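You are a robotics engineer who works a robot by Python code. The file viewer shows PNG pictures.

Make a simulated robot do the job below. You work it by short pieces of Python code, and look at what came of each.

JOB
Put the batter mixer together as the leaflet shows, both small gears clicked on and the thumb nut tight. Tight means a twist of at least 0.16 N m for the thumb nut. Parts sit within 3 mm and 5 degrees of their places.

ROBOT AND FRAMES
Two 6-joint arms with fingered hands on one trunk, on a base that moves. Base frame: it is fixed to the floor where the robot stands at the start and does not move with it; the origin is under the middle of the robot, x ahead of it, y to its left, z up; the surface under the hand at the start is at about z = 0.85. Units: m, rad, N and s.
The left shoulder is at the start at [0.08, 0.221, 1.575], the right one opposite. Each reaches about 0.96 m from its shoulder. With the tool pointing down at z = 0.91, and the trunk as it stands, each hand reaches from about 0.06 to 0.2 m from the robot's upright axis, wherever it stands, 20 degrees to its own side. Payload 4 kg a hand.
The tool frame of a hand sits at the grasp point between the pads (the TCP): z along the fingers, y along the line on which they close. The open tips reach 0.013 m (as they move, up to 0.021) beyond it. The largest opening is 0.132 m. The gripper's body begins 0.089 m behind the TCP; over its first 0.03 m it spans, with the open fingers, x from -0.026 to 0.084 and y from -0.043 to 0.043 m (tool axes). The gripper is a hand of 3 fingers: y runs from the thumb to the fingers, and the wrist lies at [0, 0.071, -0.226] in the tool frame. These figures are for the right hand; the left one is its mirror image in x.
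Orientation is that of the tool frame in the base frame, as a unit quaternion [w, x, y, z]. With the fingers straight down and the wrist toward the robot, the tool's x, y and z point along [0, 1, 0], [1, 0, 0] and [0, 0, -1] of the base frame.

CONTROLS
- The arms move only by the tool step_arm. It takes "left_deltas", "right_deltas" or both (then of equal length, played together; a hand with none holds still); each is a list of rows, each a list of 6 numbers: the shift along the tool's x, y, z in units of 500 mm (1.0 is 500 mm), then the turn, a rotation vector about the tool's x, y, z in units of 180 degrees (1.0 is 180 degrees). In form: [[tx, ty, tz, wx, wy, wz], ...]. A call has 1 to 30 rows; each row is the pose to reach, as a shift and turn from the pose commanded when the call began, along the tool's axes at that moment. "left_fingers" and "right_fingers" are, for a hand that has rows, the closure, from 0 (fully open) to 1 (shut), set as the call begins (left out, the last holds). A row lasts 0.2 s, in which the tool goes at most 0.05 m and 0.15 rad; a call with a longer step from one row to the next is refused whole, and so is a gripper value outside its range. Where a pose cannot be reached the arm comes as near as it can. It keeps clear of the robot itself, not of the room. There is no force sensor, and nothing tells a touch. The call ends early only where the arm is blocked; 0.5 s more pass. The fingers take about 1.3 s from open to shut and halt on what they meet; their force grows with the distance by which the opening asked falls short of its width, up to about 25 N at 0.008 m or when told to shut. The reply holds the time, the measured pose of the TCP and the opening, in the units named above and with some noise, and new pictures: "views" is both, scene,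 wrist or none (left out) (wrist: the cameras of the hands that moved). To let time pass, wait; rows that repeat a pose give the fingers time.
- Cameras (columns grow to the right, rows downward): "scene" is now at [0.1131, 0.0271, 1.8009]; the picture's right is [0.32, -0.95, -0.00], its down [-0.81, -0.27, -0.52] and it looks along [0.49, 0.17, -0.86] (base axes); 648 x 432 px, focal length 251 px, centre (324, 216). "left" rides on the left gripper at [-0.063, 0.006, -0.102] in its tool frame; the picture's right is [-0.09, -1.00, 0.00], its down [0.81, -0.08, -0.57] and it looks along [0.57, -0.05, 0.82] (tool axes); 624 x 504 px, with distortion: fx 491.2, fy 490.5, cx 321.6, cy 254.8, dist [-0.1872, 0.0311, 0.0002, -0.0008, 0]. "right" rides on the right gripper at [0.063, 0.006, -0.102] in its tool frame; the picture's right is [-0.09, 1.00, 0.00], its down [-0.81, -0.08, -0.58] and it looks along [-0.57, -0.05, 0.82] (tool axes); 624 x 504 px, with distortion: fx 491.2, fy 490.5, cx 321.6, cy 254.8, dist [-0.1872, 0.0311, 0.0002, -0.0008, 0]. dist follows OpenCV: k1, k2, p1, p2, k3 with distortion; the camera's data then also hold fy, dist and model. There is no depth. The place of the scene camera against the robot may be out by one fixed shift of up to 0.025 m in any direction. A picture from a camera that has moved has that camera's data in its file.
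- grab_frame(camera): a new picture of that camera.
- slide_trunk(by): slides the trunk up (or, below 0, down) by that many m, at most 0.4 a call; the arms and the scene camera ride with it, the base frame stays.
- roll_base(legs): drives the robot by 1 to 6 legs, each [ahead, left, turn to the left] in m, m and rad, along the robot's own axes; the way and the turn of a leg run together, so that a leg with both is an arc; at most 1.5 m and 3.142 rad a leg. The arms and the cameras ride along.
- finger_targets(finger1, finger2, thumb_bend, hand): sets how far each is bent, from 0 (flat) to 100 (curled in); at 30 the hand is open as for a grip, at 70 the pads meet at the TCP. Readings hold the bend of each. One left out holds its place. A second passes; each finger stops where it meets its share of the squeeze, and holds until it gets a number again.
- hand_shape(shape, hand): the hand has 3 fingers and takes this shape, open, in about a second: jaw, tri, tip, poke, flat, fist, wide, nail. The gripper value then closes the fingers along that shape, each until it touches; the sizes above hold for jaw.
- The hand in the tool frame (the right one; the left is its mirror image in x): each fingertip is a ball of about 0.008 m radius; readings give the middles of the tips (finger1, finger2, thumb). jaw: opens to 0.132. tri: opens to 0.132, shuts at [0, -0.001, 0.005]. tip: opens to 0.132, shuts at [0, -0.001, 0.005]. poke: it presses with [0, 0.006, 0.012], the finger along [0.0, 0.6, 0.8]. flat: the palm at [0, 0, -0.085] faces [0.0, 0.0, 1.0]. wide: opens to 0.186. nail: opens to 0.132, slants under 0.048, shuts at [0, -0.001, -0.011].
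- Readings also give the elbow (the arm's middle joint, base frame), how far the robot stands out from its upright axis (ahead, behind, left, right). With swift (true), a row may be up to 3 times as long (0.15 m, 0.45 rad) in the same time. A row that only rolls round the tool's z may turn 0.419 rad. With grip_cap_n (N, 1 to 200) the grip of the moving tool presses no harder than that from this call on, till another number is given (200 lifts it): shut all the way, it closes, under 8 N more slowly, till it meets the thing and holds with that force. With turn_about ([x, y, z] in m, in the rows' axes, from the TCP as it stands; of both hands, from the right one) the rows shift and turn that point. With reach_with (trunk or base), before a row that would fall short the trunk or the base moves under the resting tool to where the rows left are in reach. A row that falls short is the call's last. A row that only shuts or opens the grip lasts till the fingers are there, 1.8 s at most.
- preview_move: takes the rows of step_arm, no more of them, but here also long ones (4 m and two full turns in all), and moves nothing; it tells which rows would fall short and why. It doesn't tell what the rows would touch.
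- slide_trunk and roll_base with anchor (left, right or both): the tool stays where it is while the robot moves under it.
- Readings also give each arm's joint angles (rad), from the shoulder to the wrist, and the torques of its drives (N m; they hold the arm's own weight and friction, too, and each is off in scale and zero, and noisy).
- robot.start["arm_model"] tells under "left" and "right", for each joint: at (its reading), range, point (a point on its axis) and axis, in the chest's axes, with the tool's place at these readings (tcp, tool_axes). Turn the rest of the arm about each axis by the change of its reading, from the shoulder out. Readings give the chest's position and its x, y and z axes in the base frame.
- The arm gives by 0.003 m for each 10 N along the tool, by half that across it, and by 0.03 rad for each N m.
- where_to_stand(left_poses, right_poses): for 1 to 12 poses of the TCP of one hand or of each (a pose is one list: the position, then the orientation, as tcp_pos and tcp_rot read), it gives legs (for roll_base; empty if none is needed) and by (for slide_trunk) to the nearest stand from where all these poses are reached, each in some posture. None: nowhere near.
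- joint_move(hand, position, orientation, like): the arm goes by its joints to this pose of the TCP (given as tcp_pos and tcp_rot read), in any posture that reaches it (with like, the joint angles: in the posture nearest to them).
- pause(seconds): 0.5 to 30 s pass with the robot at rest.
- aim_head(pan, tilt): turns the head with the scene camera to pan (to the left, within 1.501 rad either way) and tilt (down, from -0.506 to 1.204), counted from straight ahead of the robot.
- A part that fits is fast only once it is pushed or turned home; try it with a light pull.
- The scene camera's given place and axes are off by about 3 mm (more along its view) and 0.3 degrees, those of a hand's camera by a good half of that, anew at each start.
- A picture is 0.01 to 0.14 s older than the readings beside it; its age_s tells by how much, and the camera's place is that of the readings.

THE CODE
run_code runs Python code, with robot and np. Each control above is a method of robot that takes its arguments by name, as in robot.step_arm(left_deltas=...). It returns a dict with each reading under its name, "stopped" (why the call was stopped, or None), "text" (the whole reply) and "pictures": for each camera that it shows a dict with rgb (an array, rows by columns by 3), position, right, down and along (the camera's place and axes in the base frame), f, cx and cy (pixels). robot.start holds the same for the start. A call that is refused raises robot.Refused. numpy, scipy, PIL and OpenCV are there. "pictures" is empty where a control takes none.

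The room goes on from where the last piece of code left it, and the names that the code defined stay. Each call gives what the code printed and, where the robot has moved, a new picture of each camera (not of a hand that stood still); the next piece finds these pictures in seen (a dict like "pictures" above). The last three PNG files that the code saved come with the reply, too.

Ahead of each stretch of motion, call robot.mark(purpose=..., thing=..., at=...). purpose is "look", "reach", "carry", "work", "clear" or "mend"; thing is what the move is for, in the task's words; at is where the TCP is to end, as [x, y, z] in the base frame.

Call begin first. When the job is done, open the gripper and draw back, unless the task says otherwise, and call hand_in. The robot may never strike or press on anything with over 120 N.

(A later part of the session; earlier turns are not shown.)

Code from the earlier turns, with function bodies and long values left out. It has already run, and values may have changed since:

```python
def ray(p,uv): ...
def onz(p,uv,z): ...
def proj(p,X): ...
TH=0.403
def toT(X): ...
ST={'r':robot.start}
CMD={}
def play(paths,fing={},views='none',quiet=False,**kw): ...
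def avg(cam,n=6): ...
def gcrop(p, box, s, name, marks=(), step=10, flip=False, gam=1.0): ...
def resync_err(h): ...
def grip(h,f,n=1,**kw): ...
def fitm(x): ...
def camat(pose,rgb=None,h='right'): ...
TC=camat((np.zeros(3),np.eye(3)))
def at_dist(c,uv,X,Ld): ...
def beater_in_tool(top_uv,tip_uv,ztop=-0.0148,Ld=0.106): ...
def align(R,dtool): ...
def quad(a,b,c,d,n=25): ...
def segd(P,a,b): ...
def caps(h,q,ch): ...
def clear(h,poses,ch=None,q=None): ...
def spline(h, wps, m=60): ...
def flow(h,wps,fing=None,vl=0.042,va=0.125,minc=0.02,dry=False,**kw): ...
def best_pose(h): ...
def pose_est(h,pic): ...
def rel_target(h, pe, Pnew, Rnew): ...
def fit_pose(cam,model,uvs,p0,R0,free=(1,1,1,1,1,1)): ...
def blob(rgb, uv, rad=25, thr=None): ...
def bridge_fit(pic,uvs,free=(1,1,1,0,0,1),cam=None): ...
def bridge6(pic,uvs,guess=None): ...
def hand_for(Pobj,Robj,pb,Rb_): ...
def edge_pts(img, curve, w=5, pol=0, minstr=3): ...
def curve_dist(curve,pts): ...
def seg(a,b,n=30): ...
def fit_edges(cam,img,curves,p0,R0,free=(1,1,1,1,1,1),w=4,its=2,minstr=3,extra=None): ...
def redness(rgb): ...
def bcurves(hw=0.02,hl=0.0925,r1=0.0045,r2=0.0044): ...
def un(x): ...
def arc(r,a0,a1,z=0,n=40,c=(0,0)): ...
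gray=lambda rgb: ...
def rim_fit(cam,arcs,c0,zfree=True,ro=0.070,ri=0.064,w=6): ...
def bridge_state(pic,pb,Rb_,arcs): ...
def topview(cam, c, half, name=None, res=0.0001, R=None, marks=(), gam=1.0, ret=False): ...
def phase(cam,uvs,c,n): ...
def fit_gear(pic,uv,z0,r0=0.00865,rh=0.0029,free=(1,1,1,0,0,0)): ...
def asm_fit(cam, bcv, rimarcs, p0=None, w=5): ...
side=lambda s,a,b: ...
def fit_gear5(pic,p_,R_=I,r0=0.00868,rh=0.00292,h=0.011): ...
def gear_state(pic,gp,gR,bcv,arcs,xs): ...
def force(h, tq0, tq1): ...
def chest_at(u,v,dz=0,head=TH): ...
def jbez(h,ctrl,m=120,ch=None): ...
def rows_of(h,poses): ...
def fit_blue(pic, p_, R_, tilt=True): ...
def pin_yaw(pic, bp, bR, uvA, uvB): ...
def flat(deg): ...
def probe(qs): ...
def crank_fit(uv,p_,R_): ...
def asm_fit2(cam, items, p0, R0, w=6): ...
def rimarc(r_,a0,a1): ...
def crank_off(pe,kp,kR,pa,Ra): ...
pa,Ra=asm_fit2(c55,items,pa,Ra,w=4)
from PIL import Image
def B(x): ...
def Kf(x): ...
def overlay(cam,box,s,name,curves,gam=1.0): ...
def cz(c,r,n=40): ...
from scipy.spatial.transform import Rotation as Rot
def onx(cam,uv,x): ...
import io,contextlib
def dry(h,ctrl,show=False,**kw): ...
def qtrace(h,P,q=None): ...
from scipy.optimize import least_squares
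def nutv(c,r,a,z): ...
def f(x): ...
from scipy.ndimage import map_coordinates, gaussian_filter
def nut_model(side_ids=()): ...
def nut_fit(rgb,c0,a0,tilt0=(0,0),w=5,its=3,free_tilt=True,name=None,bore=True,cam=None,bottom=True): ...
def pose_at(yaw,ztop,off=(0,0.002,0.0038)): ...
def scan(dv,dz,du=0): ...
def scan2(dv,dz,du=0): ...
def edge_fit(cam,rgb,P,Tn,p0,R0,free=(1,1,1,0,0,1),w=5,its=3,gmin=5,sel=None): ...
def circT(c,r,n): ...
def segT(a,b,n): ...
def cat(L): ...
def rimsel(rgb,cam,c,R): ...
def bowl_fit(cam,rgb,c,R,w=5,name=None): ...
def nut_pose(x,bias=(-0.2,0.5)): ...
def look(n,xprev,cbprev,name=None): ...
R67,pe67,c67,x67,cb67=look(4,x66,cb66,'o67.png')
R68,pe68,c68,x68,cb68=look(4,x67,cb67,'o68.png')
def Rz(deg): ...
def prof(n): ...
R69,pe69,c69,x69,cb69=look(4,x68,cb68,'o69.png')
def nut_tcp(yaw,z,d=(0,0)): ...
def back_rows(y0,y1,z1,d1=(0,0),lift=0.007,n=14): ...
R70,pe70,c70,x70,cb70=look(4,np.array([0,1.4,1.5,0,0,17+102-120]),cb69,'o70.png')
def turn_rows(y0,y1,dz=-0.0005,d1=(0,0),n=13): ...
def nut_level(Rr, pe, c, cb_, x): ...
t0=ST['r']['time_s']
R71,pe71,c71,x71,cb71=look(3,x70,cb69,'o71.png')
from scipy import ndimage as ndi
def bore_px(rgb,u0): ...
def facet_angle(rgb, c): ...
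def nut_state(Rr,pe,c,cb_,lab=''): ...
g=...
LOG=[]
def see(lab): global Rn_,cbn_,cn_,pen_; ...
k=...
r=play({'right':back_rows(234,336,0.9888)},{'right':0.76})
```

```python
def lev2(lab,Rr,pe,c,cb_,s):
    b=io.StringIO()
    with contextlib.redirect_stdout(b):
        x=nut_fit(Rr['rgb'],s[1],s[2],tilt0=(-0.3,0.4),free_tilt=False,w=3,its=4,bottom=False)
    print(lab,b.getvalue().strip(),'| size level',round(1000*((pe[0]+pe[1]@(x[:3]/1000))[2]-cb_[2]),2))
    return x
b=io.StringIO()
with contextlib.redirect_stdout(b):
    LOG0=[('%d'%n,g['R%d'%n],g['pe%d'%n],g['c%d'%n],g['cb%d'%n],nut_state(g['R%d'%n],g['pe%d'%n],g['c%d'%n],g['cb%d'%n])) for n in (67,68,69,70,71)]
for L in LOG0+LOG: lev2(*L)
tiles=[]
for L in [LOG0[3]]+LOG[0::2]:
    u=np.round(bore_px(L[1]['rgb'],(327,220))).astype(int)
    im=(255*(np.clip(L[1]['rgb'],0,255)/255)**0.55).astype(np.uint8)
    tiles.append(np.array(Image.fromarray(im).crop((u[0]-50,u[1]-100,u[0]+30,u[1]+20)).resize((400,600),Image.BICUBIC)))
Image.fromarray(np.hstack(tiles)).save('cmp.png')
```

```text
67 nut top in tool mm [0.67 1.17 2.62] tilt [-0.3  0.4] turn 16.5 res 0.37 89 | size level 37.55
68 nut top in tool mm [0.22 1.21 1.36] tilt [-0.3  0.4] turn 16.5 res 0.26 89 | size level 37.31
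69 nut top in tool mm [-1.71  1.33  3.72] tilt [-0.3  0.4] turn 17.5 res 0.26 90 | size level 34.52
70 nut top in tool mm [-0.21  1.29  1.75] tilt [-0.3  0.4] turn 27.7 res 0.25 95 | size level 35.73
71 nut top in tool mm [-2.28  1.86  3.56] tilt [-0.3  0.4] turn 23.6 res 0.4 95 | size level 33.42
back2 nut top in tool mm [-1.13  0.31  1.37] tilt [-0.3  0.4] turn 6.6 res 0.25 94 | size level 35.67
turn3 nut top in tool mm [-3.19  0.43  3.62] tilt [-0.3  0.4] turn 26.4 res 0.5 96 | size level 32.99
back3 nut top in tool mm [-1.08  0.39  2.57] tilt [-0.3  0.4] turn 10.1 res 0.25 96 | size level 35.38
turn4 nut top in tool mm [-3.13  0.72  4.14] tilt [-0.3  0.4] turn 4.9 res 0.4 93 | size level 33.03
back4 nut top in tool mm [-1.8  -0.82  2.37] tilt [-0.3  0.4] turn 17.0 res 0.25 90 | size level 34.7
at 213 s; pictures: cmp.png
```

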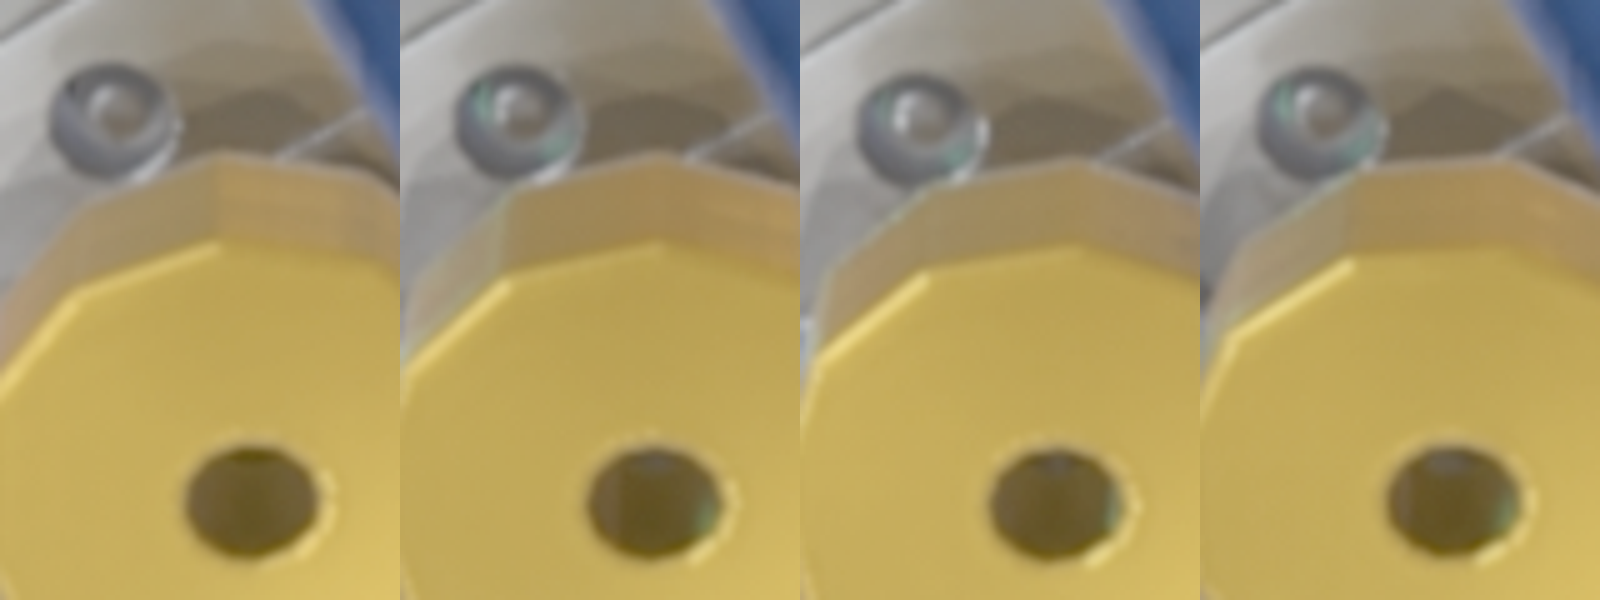

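```python
Y0,Y1=338,230
def see2(lab):
    s=see(lab); x=lev2(*LOG[-1]); return s,x
def cycle(k,y0,zback,cap=10,dz=-0.0010):
    r=play({'right':turn_rows(y0,Y1,dz=dz,d1=(-0.001,-0.0015),n=14)},{'right':1.0},grip_cap_n=cap,quiet=True); see2('turn%d'%k)
    assert r['stopped'] is None, r['stopped']
    r=play({'right':back_rows(Y1,Y0,zback,d1=(-0.001,0.0005),n=15)},{'right':0.76},quiet=True); see2('back%d'%k)
    assert r['stopped'] is None, r['stopped']
cycle(5,336,0.9886); cycle(6,Y0,0.9884); cycle(7,Y0,0.9882)
def strip(Ls,name='cmp.png'):
    tiles=[]
    for L in Ls:
        u=np.round(bore_px(L[1]['rgb'],(325,222))).astype(int)
        im=(255*(np.clip(L[1]['rgb'],0,255)/255)**0.55).astype(np.uint8)
        tiles.append(np.array(Image.fromarray(im).crop((u[0]-50,u[1]-100,u[0]+30,u[1]+20)).resize((400,600),Image.BICUBIC)))
    Image.fromarray(np.hstack(tiles)).save(name)
strip([L for L in LOG if L[0].startswith('back')][-4:])
```

```text
turn5 bore px [317.2 228.6] level 35.29 in tool [-1.4 -1.1  1.4] facet 28.0
    bowl [0.8205 0.1621 0.9521] hub top in tool 15.2 tq7 -0.26
turn5 nut top in tool mm [-3.87 -1.15  5.15] tilt [-0.3  0.4] turn 29.0 res 0.49 77 | size level 31.57
back5 bore px [327.7 223.5] level 35.47 in tool [-0.3  1.7  1.6] facet 16.3
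    bowl [0.8203 0.1632 0.9516] hub top in tool 15.6 tq7 -0.22
back5 nut top in tool mm [-0.76  1.77  2.34] tilt [-0.3  0.4] turn 17.3 res 0.24 95 | size level 34.78
turn6 bore px [327.5 227. ] level 34.65 in tool [-1.3  1.5  1.7] facet 9.1
    bowl [0.8206 0.1609 0.9519] hub top in tool 14.9 tq7 -0.27
turn6 nut top in tool mm [-3.31  1.62  4.65] tilt [-0.3  0.4] turn 8.6 res 0.5 90 | size level 31.74
back6 bore px [327.2 225.4] level 36.03 in tool [-0.3  1.5  0.9] facet 27.8
    bowl [0.8196 0.1633 0.9515] hub top in tool 15.4 tq7 -0.19
back6 nut top in tool mm [-1.49  1.59  2.63] tilt [-0.3  0.4] turn 27.1 res 0.25 92 | size level 34.27
turn7 bore px [326.9 228.7] level 34.27 in tool [-1.9  1.3  1.9] facet 29.1
    bowl [0.8218 0.1616 0.9515] hub top in tool 14.7 tq7 -0.17
turn7 nut top in tool mm [-3.47  1.51  4.22] tilt [-0.3  0.4] turn 27.5 res 0.5 92 | size level 31.94
back7 bore px [327.6 224.9] level 35.86 in tool [-0.3  1.6  1. ] facet 16.0
    bowl [0.8199 0.1631 0.9505] hub top in tool 15.4 tq7 -0.2
back7 nut top in tool mm [-1.39  1.65  2.68] tilt [-0.3  0.4] turn 16.3 res 0.37 95 | size level 34.2
at 236 s; pictures: scene, cmp.png
```

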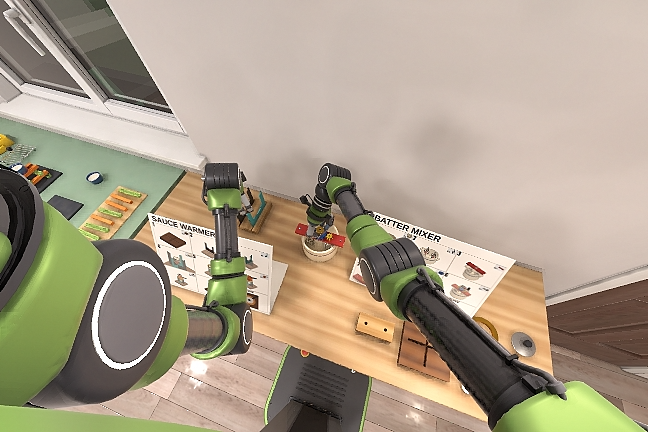

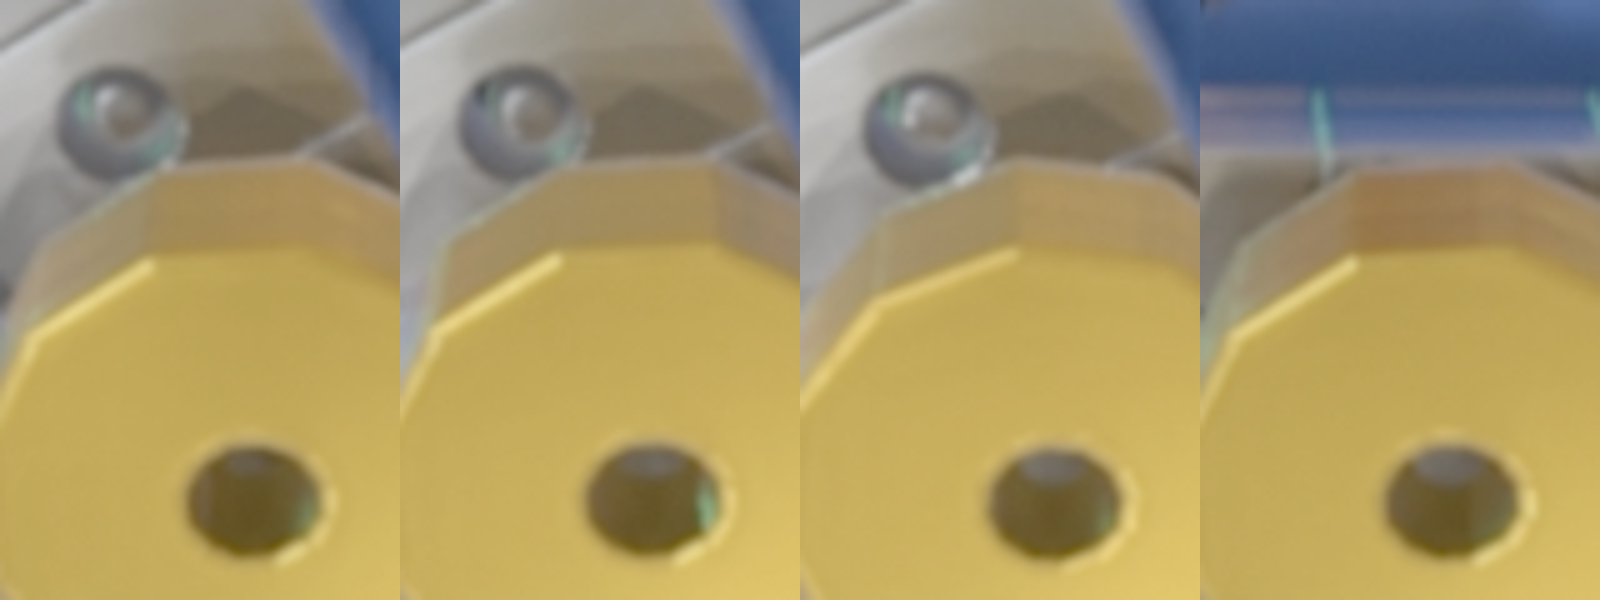

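```python
ims=[np.clip(L[1]['rgb'],0,255).astype(np.uint8) for L in LOG[-4:]]
Image.fromarray(np.vstack([np.hstack(ims[:2]),np.hstack(ims[2:])])).save('four.png')
S72=avg('scene',6); gcrop(S72,(284,190,364,270),10,'s72.png')
print(ST['r']['right_fingertips'], toT(pen_[0]), toT(CMD['right'][0]))
```

```text
[[0.0122, 0.0238, 0.0049], [-0.0118, 0.0236, 0.0051], [0.0002, -0.0253, 0.0038]] [0.8181 0.1621 0.9874] [0.818  0.1628 0.9882]
at 236 s; pictures: four.png, s72.png
```

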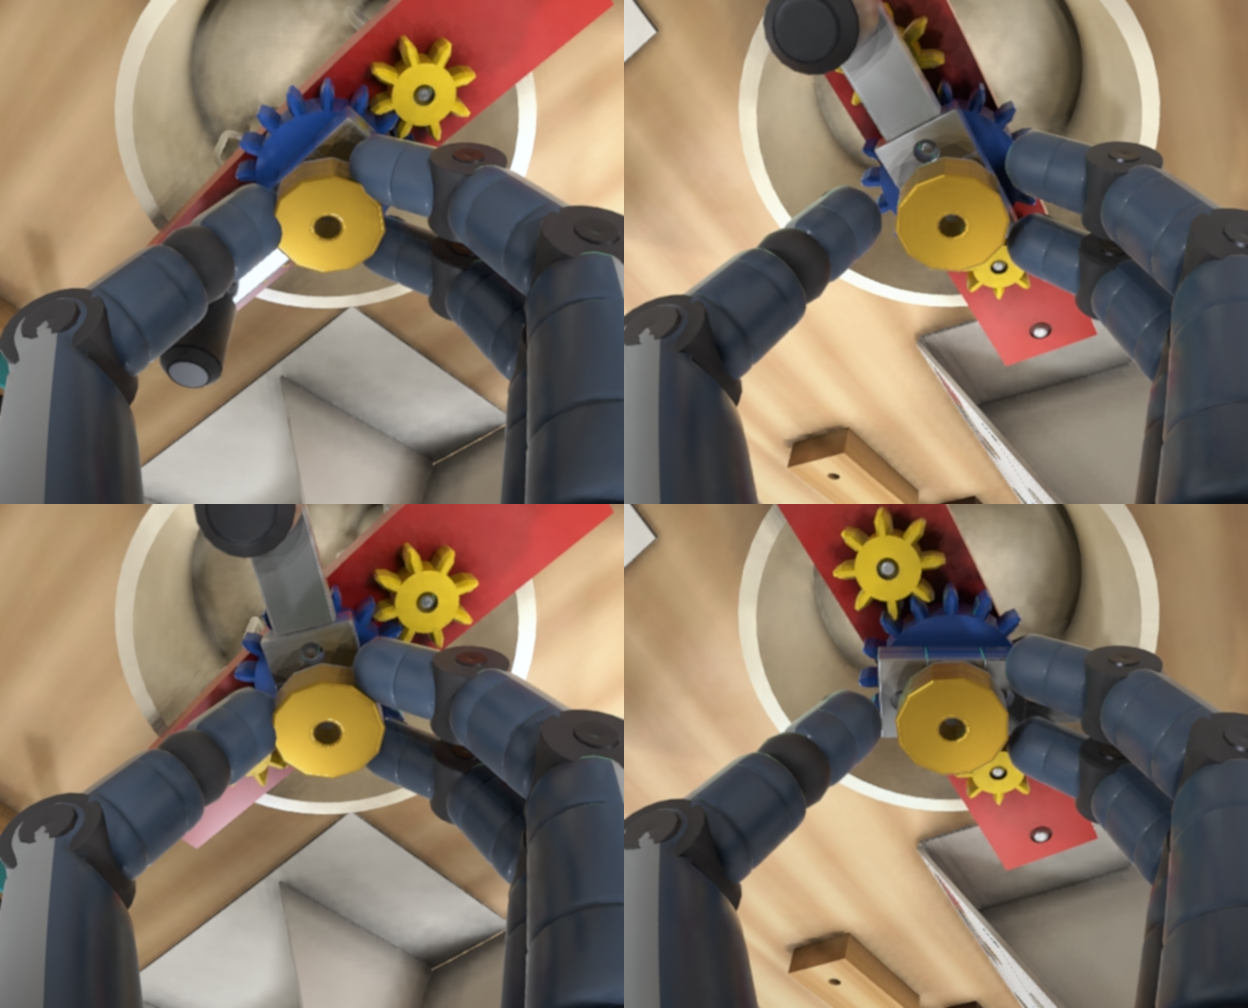

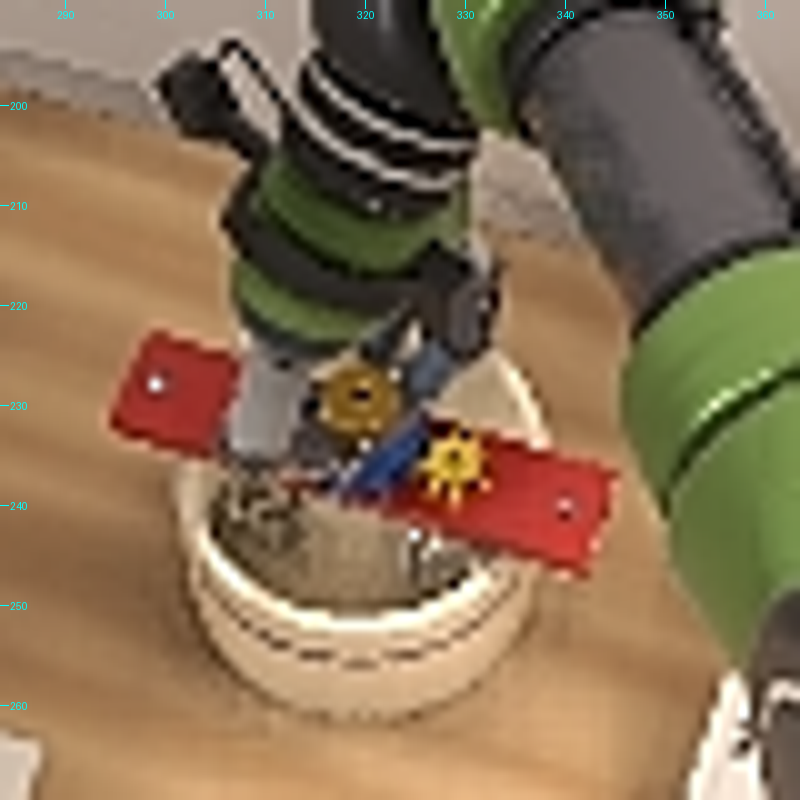

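```python
def az(c,cb_,uv,h):
    X=toT(onz(c,uv,cb_[2]+h))-toT(cb_); return np.degrees(np.arctan2(X[1],X[0])).round(1), (1000*np.hypot(X[0],X[1])).round(1)
Lb6,Lt7,Lb7=LOG[-3:]
gcrop(Lb6[1],(130,0,400,230),4,'a.png',gam=0.7)
gcrop(Lt7[1],(180,0,450,230),4,'b.png',gam=0.7)
gcrop(Lb7[1],(230,120,480,300),5,'c.png',gam=0.6)
```

```text
at 236 s; pictures: a.png, b.png, c.png
```

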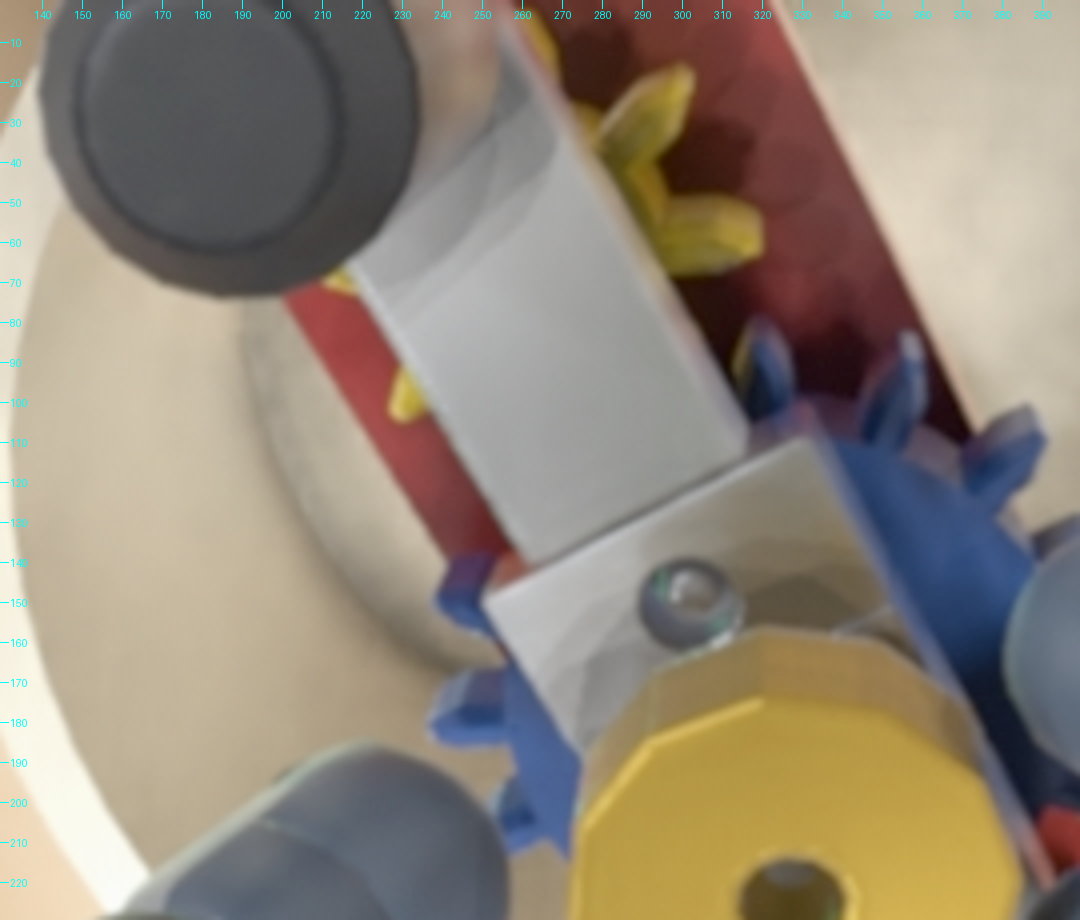

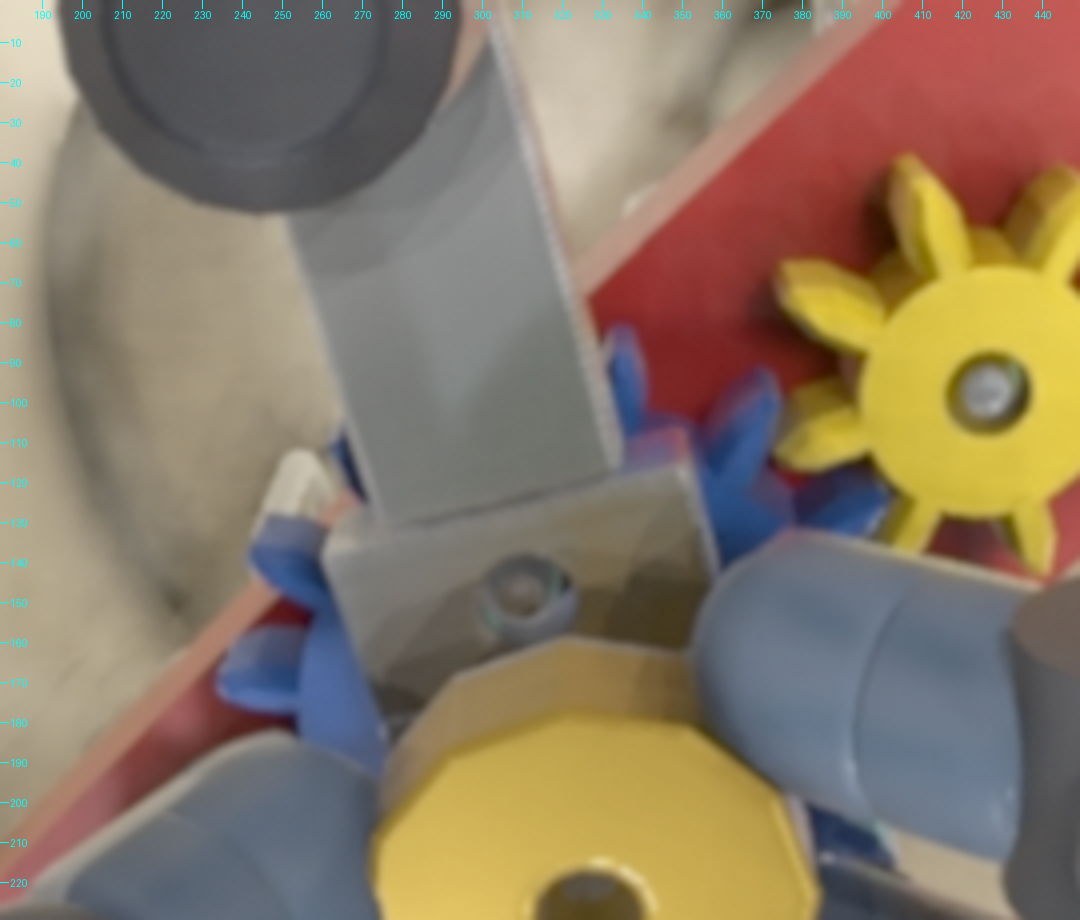

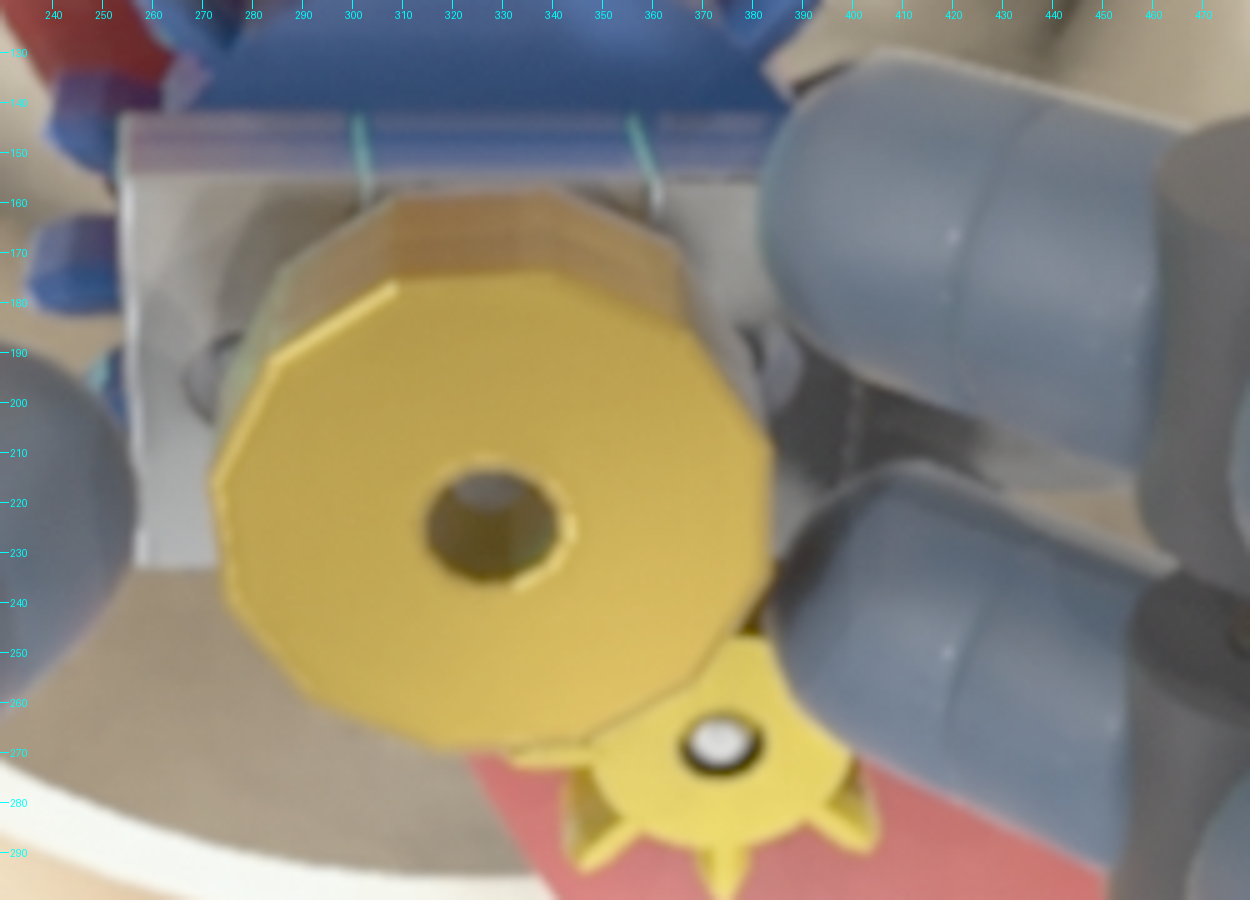

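```python
def hub_from(L,pts):
    c=L[3]; cb_=L[4]
    def f(x):
        R=Rz(x[3]+np.degrees(TH)); return np.concatenate([proj(c,x[:3]+R@np.array([a,b,0]))[0]-np.array(uv) for (a,b),uv in pts])
    best=None
    for a0 in (90,330):
        s=least_squares(f,np.r_[cb_+[0,0,0.0215],a0],x_scale=[1e-3]*3+[1])
        if best is None or s.cost<best.cost: best=s
    x=best.x; uv=bore_px(L[1]['rgb'],(325,222)); d=ray(c,uv); o=c['position']
    t=((x[:3]-o)[:2]@d[:2])/(d[:2]@d[:2]); X=o+t*d
    print(L[0],'az',round(x[3],1),'hub-bridge',(1000*(toT(x[:3])-toT(cb_))).round(2),'res',np.abs(best.fun).max().round(2),'nut top over hub',round(1000*(X[2]-x[2]),2),'hub in tool',(1000*L[2][1].T@(x[:3]-L[2][0])).round(1))
hub_from(Lb6,[((0.02,0.012),(250.3,149.3)),((0.02,-0.012),(330.7,108.7)),((0.0136,0),(301.7,150.3))])
hub_from(Lt7,[((0.02,0.012),(260,139)),((0.02,-0.012),(351,114)),((0.0136,0),(311.5,149.5))])
hub_from(Lb7,[((-0.02,0.012),(253.5,154.5)),((-0.02,-0.012),(256.7,233.2)),((-0.0077,0.012),(302.7,155.5)),((0.0077,0.012),(360.5,156.3))])
```

```text
back6 az 450.5 hub-bridge [-0.72 -1.21 18.09] res 0.55 nut top over hub 18.67 hub in tool [ 0.1  1.1 18.8]
turn7 az 331.0 hub-bridge [ 0.1  -0.67 20.39] res 0.39 nut top over hub 17.74 hub in tool [ 0.5  1.5 15.8]
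back7 az -28.9 hub-bridge [ 0.38 -1.64 22.37] res 1.34 nut top over hub 14.34 hub in tool [ 0.1  2.3 14.5]
at 236 s; pictures: none, as the robot has not moved
```

```python
p,R=CMD['right']; p=p.copy(); p[2]=0.9904
r=play({'right':[(p,R)]})
r=play({'right':turn_rows(Y0,Y1,dz=-0.0008,d1=(-0.001,-0.0015),n=14)},{'right':1.0},grip_cap_n=10); see2('turn8')
print(r['right_fingertips'])
```

```text
right T [0.8187 0.1621 0.99  ] err mm [ 0.6642 -0.7008 -0.4   ] rot err [ 0.08 -0.08 -0.12] gap 0.0313 q [-0.627, 0.742, 0.0, 0.628, 0.585, -1.749, 1.0] stopped None
right T [0.8209 0.1626 0.9897] err mm [0.7238 1.2019 0.1   ] rot err [ 0.57 -0.08  0.23] gap 0.0188 q [-0.705, 0.344, 0.0, 1.285, 0.141, -0.932, 2.925] stopped None
turn8 bore px [325.  221.8] level 33.71 in tool [-1.5  0.9  4.6] facet 11.2
    bowl [0.8211 0.1616 0.9509] hub top in tool 16.8 tq7 -0.26
turn8 nut top in tool mm [-3.34  0.92  7.38] tilt [-0.3  0.4] turn 12.8 res 0.49 85 | size level 30.9
[[0.0118, 0.0162, 0.0051], [-0.0117, 0.017, 0.0052], [0.0002, -0.0181, 0.0045]]
at 241 s; pictures: scene, right
```

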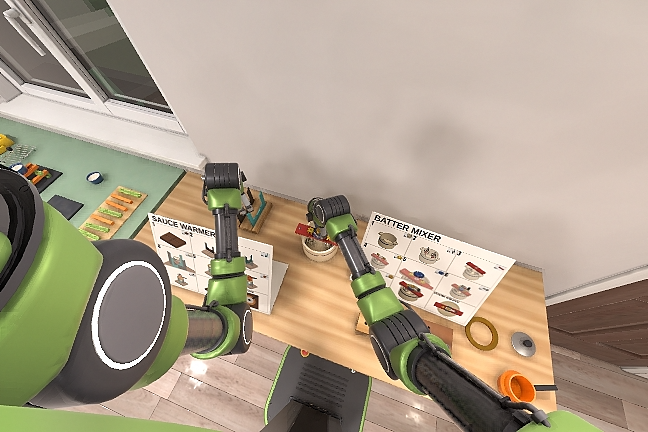

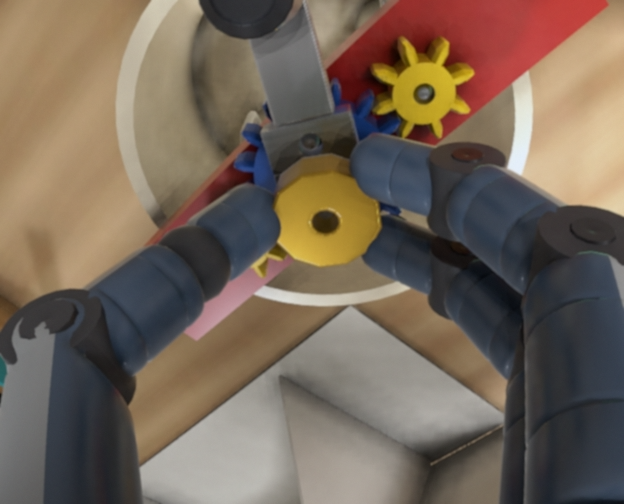

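```python
def gear_az(L):
    Rr,pe,c,cb_=L[1:5]; rgb=Rr['rgb'].astype(float)
    m=(rgb[...,0]>110)&(rgb[...,1]>0.8*rgb[...,0])&(rgb[...,2]<0.5*rgb[...,0])
    holes=ndi.binary_fill_holes(m)&~m; lab,n=ndi.label(holes); out=[]
    for k in range(1,n+1):
        a=(lab==k).sum()
        if 80<a<700:
            cy,cx=ndi.center_of_mass(lab==k); A,rr=az(c,cb_,(cx,cy),0.0112)
            if 32<rr<40: out.append(((A+90+90)%180-90,rr))
    return np.round(out,1).tolist()
for L in LOG[-6:]: print(L[0],gear_az(L))
def dwrap(a): return (a+15)%30-15
def run_down(k,cap,z=0.9900):
    r=play({'right':back_rows(Y1,Y0,z,d1=(-0.001,0.0005),n=15)},{'right':0.76},quiet=True); s0,_=see2('back%d'%(k-1))
    assert r['stopped'] is None
    r=play({'right':turn_rows(Y0,Y1,dz=-0.0006,d1=(-0.001,-0.0015),n=14)},{'right':1.0},grip_cap_n=cap,quiet=True); s1,_=see2('turn%d'%k)
    assert r['stopped'] is None
    ga=gear_az(LOG[-1]); d=dwrap(s1[2]-s0[2])
    print('== stroke',k,'facet change',round(d,1),'bridge',ga,'t',r['time_s'])
    return (-10<d<5) and len(ga)>0 and abs(ga[0][0]-GA0)<2.0
GA0=gear_az(LOG[-1])[0][0]
for k in (9,10,11):
    if not run_down(k,6): break
strip([L for L in LOG if L[0].startswith('back')][-4:])
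```

```text
back5 [[-0.7, 36.6]]
turn6 [[-1.6, 36.1]]
back6 [[-1.0, 36.8]]
turn7 [[-2.4, 36.6]]
back7 [[-0.4, 35.5], [-1.9, 37.4]]
turn8 [[-2.2, 36.8]]
back8 bore px [322.8 221.9] level 35.63 in tool [-0.5  0.4  3. ] facet 28.6
    bowl [0.8206 0.1634 0.9521] hub top in tool 17.1 tq7 -0.15
back8 nut top in tool mm [-1.55  0.46  4.66] tilt [-0.3  0.4] turn 29.0 res 0.24 95 | size level 33.98
turn9 bore px [324.9 223.2] level 33.73 in tool [-1.7  0.8  4.3] facet 22.9
    bowl [0.8208 0.1611 0.9514] hub top in tool 16.5 tq7 -0.21
turn9 nut top in tool mm [-3.78  0.9   7.35] tilt [-0.3  0.4] turn 23.3 res 0.37 93 | size level 30.64
== stroke 9 facet change -5.8 bridge [[-2.4, 37.0]] t 248.8
back9 bore px [323.4 220.8] level 35.51 in tool [-0.3  0.6  3.2] facet 11.2
    bowl [0.8204 0.1633 0.9524] hub top in tool 17.2 tq7 -0.08
back9 nut top in tool mm [-1.5   0.55  5.08] tilt [-0.3  0.4] turn 11.7 res 0.25 89 | size level 33.61
turn10 bore px [324.5 220.4] level 33.48 in tool [-1.3  0.8  4.9] facet 10.0
    bowl [0.82   0.1615 0.9519] hub top in tool 16.9 tq7 -0.14
turn10 nut top in tool mm [-3.2   0.87  7.9 ] tilt [-0.3  0.4] turn 9.4 res 0.5 89 | size level 30.49
== stroke 10 facet change -1.2 bridge [[-2.2, 36.6]] t 256.6
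back10 bore px [325.6 219.6] level 35.01 in tool [0.3 1.2 2.6] facet 28.1
    bowl [0.8195 0.1625 0.9522] hub top in tool 16.1 tq7 -0.07
back10 nut top in tool mm [-0.9   1.2   4.56] tilt [-0.3  0.4] turn 27.3 res 0.25 92 | size level 33.04
turn11 bore px [324.7 221.1] level 32.65 in tool [-1.7  0.8  5.3] facet 18.6
    bowl [0.8202 0.1617 0.9521] hub top in tool 16.5 tq7 -0.32
turn11 nut top in tool mm [-3.58  0.84  8.19] tilt [-0.3  0.4] turn 18.7 res 0.37 84 | size level 29.77
== stroke 11 facet change -9.5 bridge [[-1.8, 37.5]] t 264.4
at 264 s; pictures: scene, cmp.png
```

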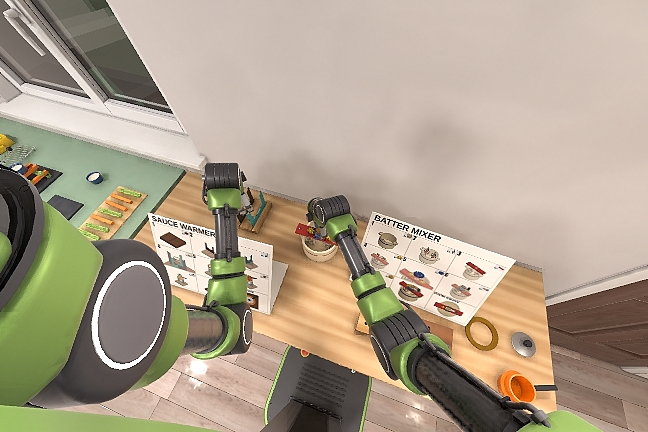

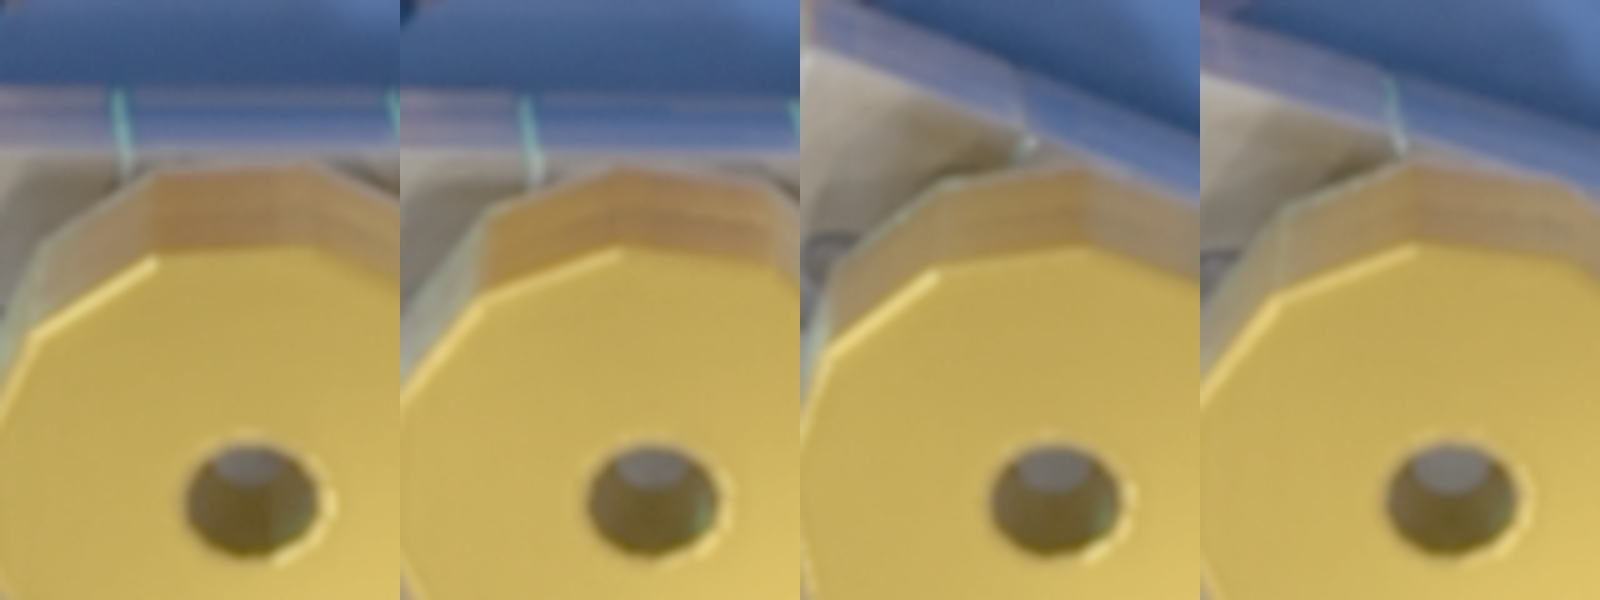

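```python
ims=[np.clip(L[1]['rgb'],0,255).astype(np.uint8) for L in LOG[-6:]]
Image.fromarray(np.vstack([np.hstack(ims[0::2]),np.hstack(ims[1::2])])).resize((1560,840),Image.LANCZOS).save('four.png')
```

```text
at 264 s; pictures: four.png
```

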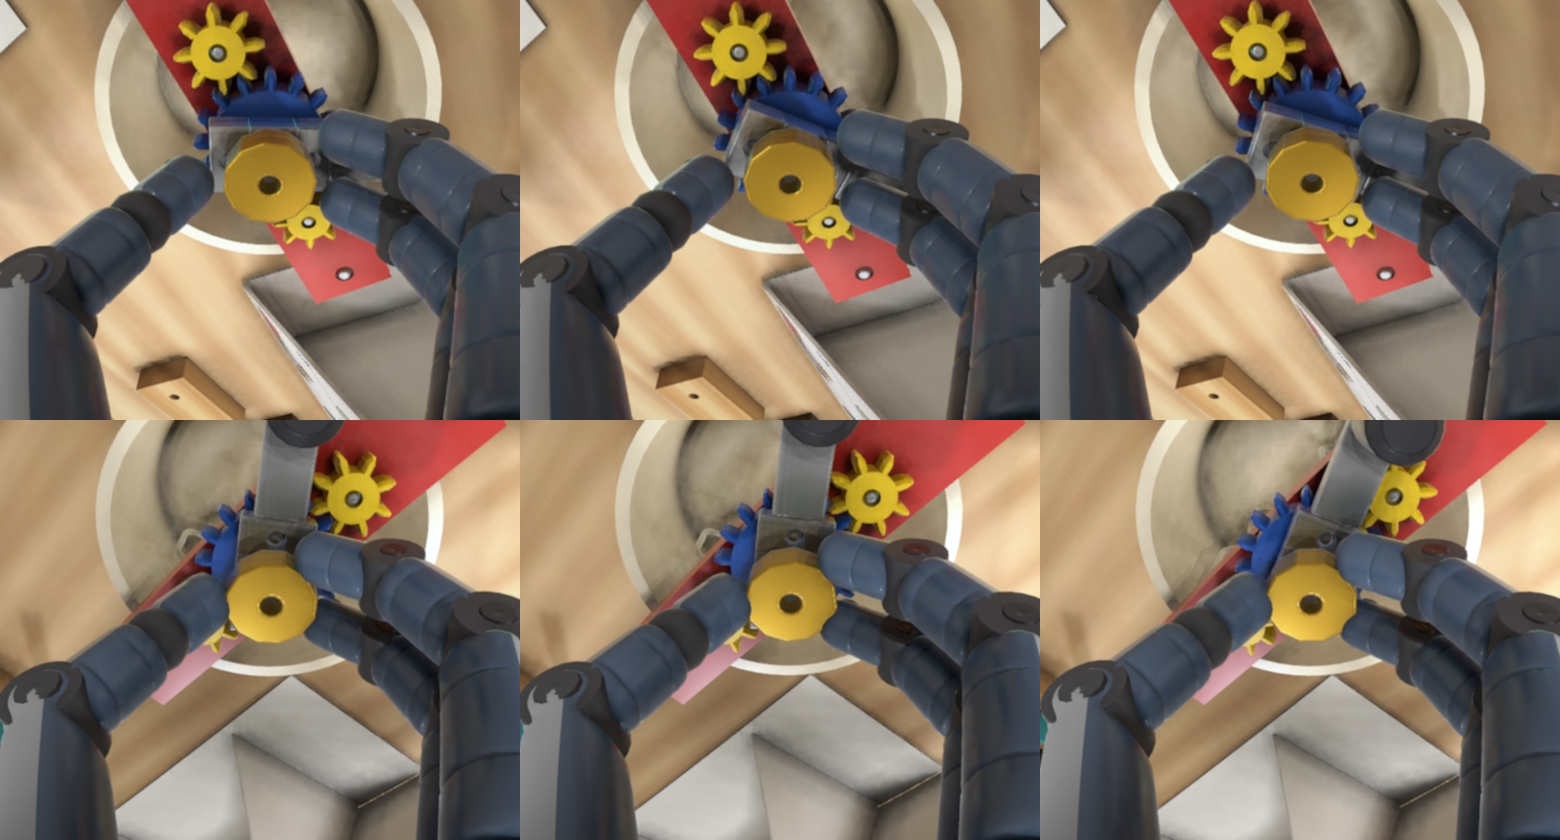

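```python
def back_rows(y0,y1,z1,d1=(0,0),lift=0.011,n=15,s0=0.76):
    p,R=CMD['right']; P=[(p+np.array([0,0,0.003]),R)]
    p0n,R0n=nut_tcp(y0,p[2]); dp=p-p0n; dR=Rot.from_matrix(R0n.T@R).as_rotvec()
    v=np.ones(n); v[0]=0.5; v[-1]=0.4; v[-2]=0.8; S=np.cumsum(v)/v.sum()
    for i,s in enumerate(S):
        top=z1+lift
        if i==0: z=(p[2]+0.003+top)/2+0.001
        elif s<s0: z=top
        else: z=z1+lift*np.cos(np.pi/2*(s-s0)/(1-s0))
        q,Rq=nut_tcp(y0+(y1-y0)*s,z,(d1[0]*s,d1[1]*s))
        k=max(0,1-s/0.4)
        P.append((q+dp*k,Rq@Rot.from_rotvec(dR*k).as_matrix()))
    return P
for k in (12,13):
    if not run_down(k,6,0.9898): break
strip([L for L in LOG if L[0].startswith('back')][-4:])
ims=[np.clip(L[1]['rgb'],0,255).astype(np.uint8) for L in LOG[-4:]]
Image.fromarray(np.vstack([np.hstack(ims[0::2]),np.hstack(ims[1::2])])).save('four.png')
```

```text
back11 bore px [325.2 220.8] level 34.51 in tool [-0.5  1.   3.4] facet 7.1
    bowl [0.8197 0.1633 0.9521] hub top in tool 16.4 tq7 -0.14
back11 nut top in tool mm [-1.55  1.04  5.17] tilt [-0.3  0.4] turn 7.6 res 0.2 94 | size level 32.77
turn12 bore px [323.6 222.1] level 32.85 in tool [-1.7  0.5  4.8] facet 29.4
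    bowl [0.8209 0.1615 0.9516] hub top in tool 16.2 tq7 -0.33
turn12 nut top in tool mm [-3.75  0.54  7.91] tilt [-0.3  0.4] turn 30.0 res 0.37 88 | size level 29.75
== stroke 12 facet change -7.6 bridge [[-2.1, 37.2]] t 272.2
back12 bore px [325.2 219.6] level 34.23 in tool [-0.3  1.   3.6] facet 18.3
    bowl [0.8201 0.162  0.9518] hub top in tool 16.4 tq7 -0.15
back12 nut top in tool mm [-1.26  1.05  5.31] tilt [-0.3  0.4] turn 17.9 res 0.25 93 | size level 32.55
turn13 bore px [322.7 223.3] level 32.94 in tool [-1.9  0.3  4.6] facet 10.3
    bowl [0.8202 0.161  0.9513] hub top in tool 16.0 tq7 -0.16
turn13 nut top in tool mm [-3.97  0.31  7.95] tilt [-0.3  0.4] turn 10.9 res 0.43 94 | size level 29.58
== stroke 13 facet change -8.0 bridge [[-2.2, 37.1]] t 279.9
at 280 s; pictures: scene, cmp.png, four.png
```

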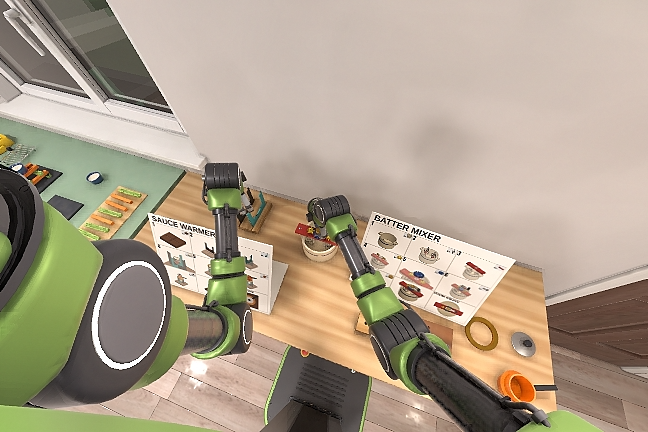

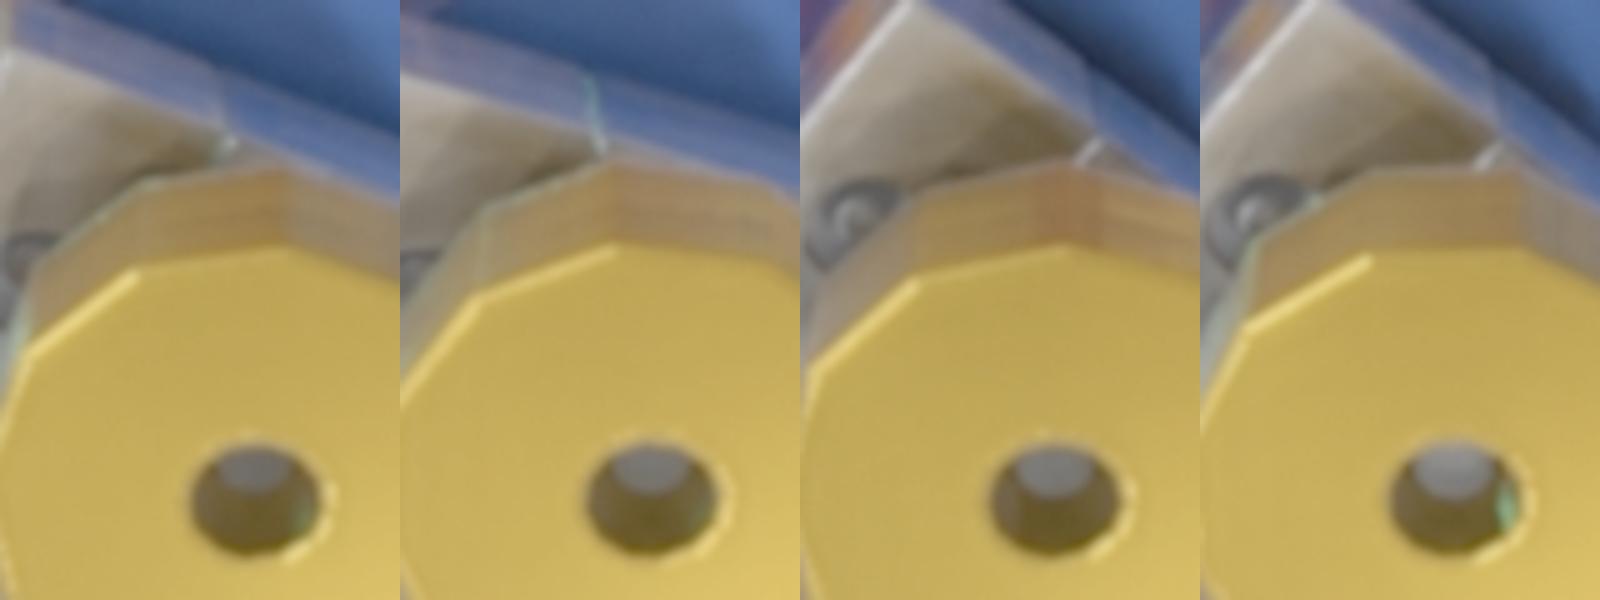

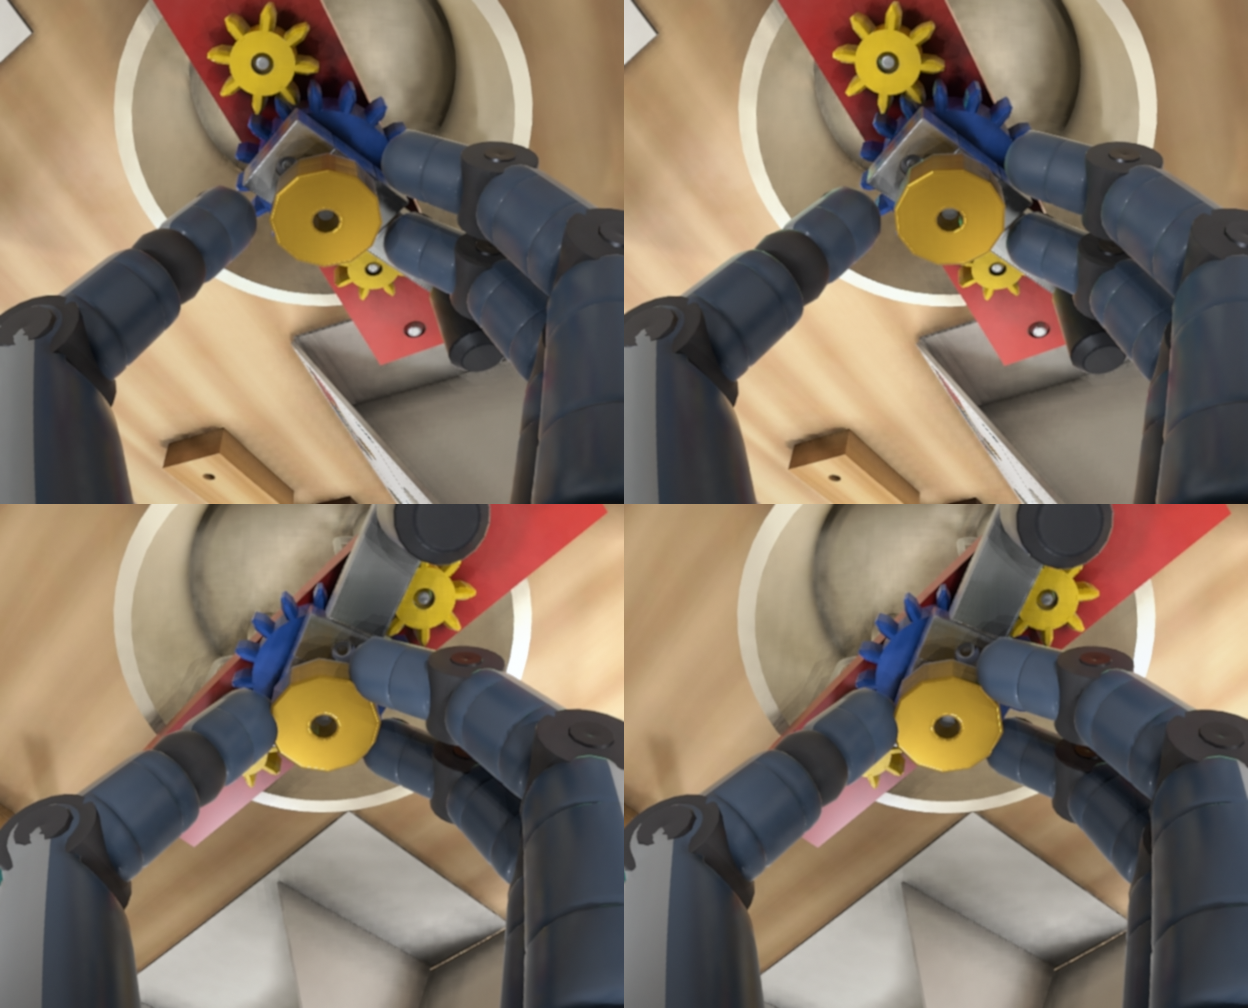

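```python
def tip_edge(L):
    rgb=L[1]['rgb'].astype(float); u=bore_px(rgb,(325,222))
    s=np.arange(-9,8,0.1)
    pr=np.mean([map_coordinates(rgb[...,2],[u[1]+s,u[0]+dx+0*s],order=3) for dx in (-2,-1,0,1,2)],0)
    gq=np.gradient(pr); k=np.argmin(gq); w=np.clip(-gq,0,None)*(np.abs(s-s[k])<2)
    return round((w@s)/w.sum(),2)
print([(L[0],tip_edge(L)) for L in LOG if L[0].startswith('back')])
print([(L[0],tip_edge(L)) for L in LOG if L[0].startswith('turn')])
print(proj(TC,np.array([0.002,0,0.008]))-proj(TC,np.array([0.002,0,0.007])))
```

```text
[('back2', -6.11), ('back3', -5.48), ('back4', -5.46), ('back5', -4.81), ('back6', -4.23), ('back7', -3.5), ('back8', -2.91), ('back9', -2.05), ('back10', -1.53), ('back11', -1.02), ('back12', -0.47)]
[('turn3', -5.52), ('turn4', -4.92), ('turn5', -5.71), ('turn6', -4.1), ('turn7', -4.28), ('turn8', -3.4), ('turn9', -2.68), ('turn10', -1.82), ('turn11', -1.17), ('turn12', -0.71), ('turn13', -6.16)]
[[ 0.0097 -1.9119]]
at 280 s; pictures: none, as the robot has not moved
```

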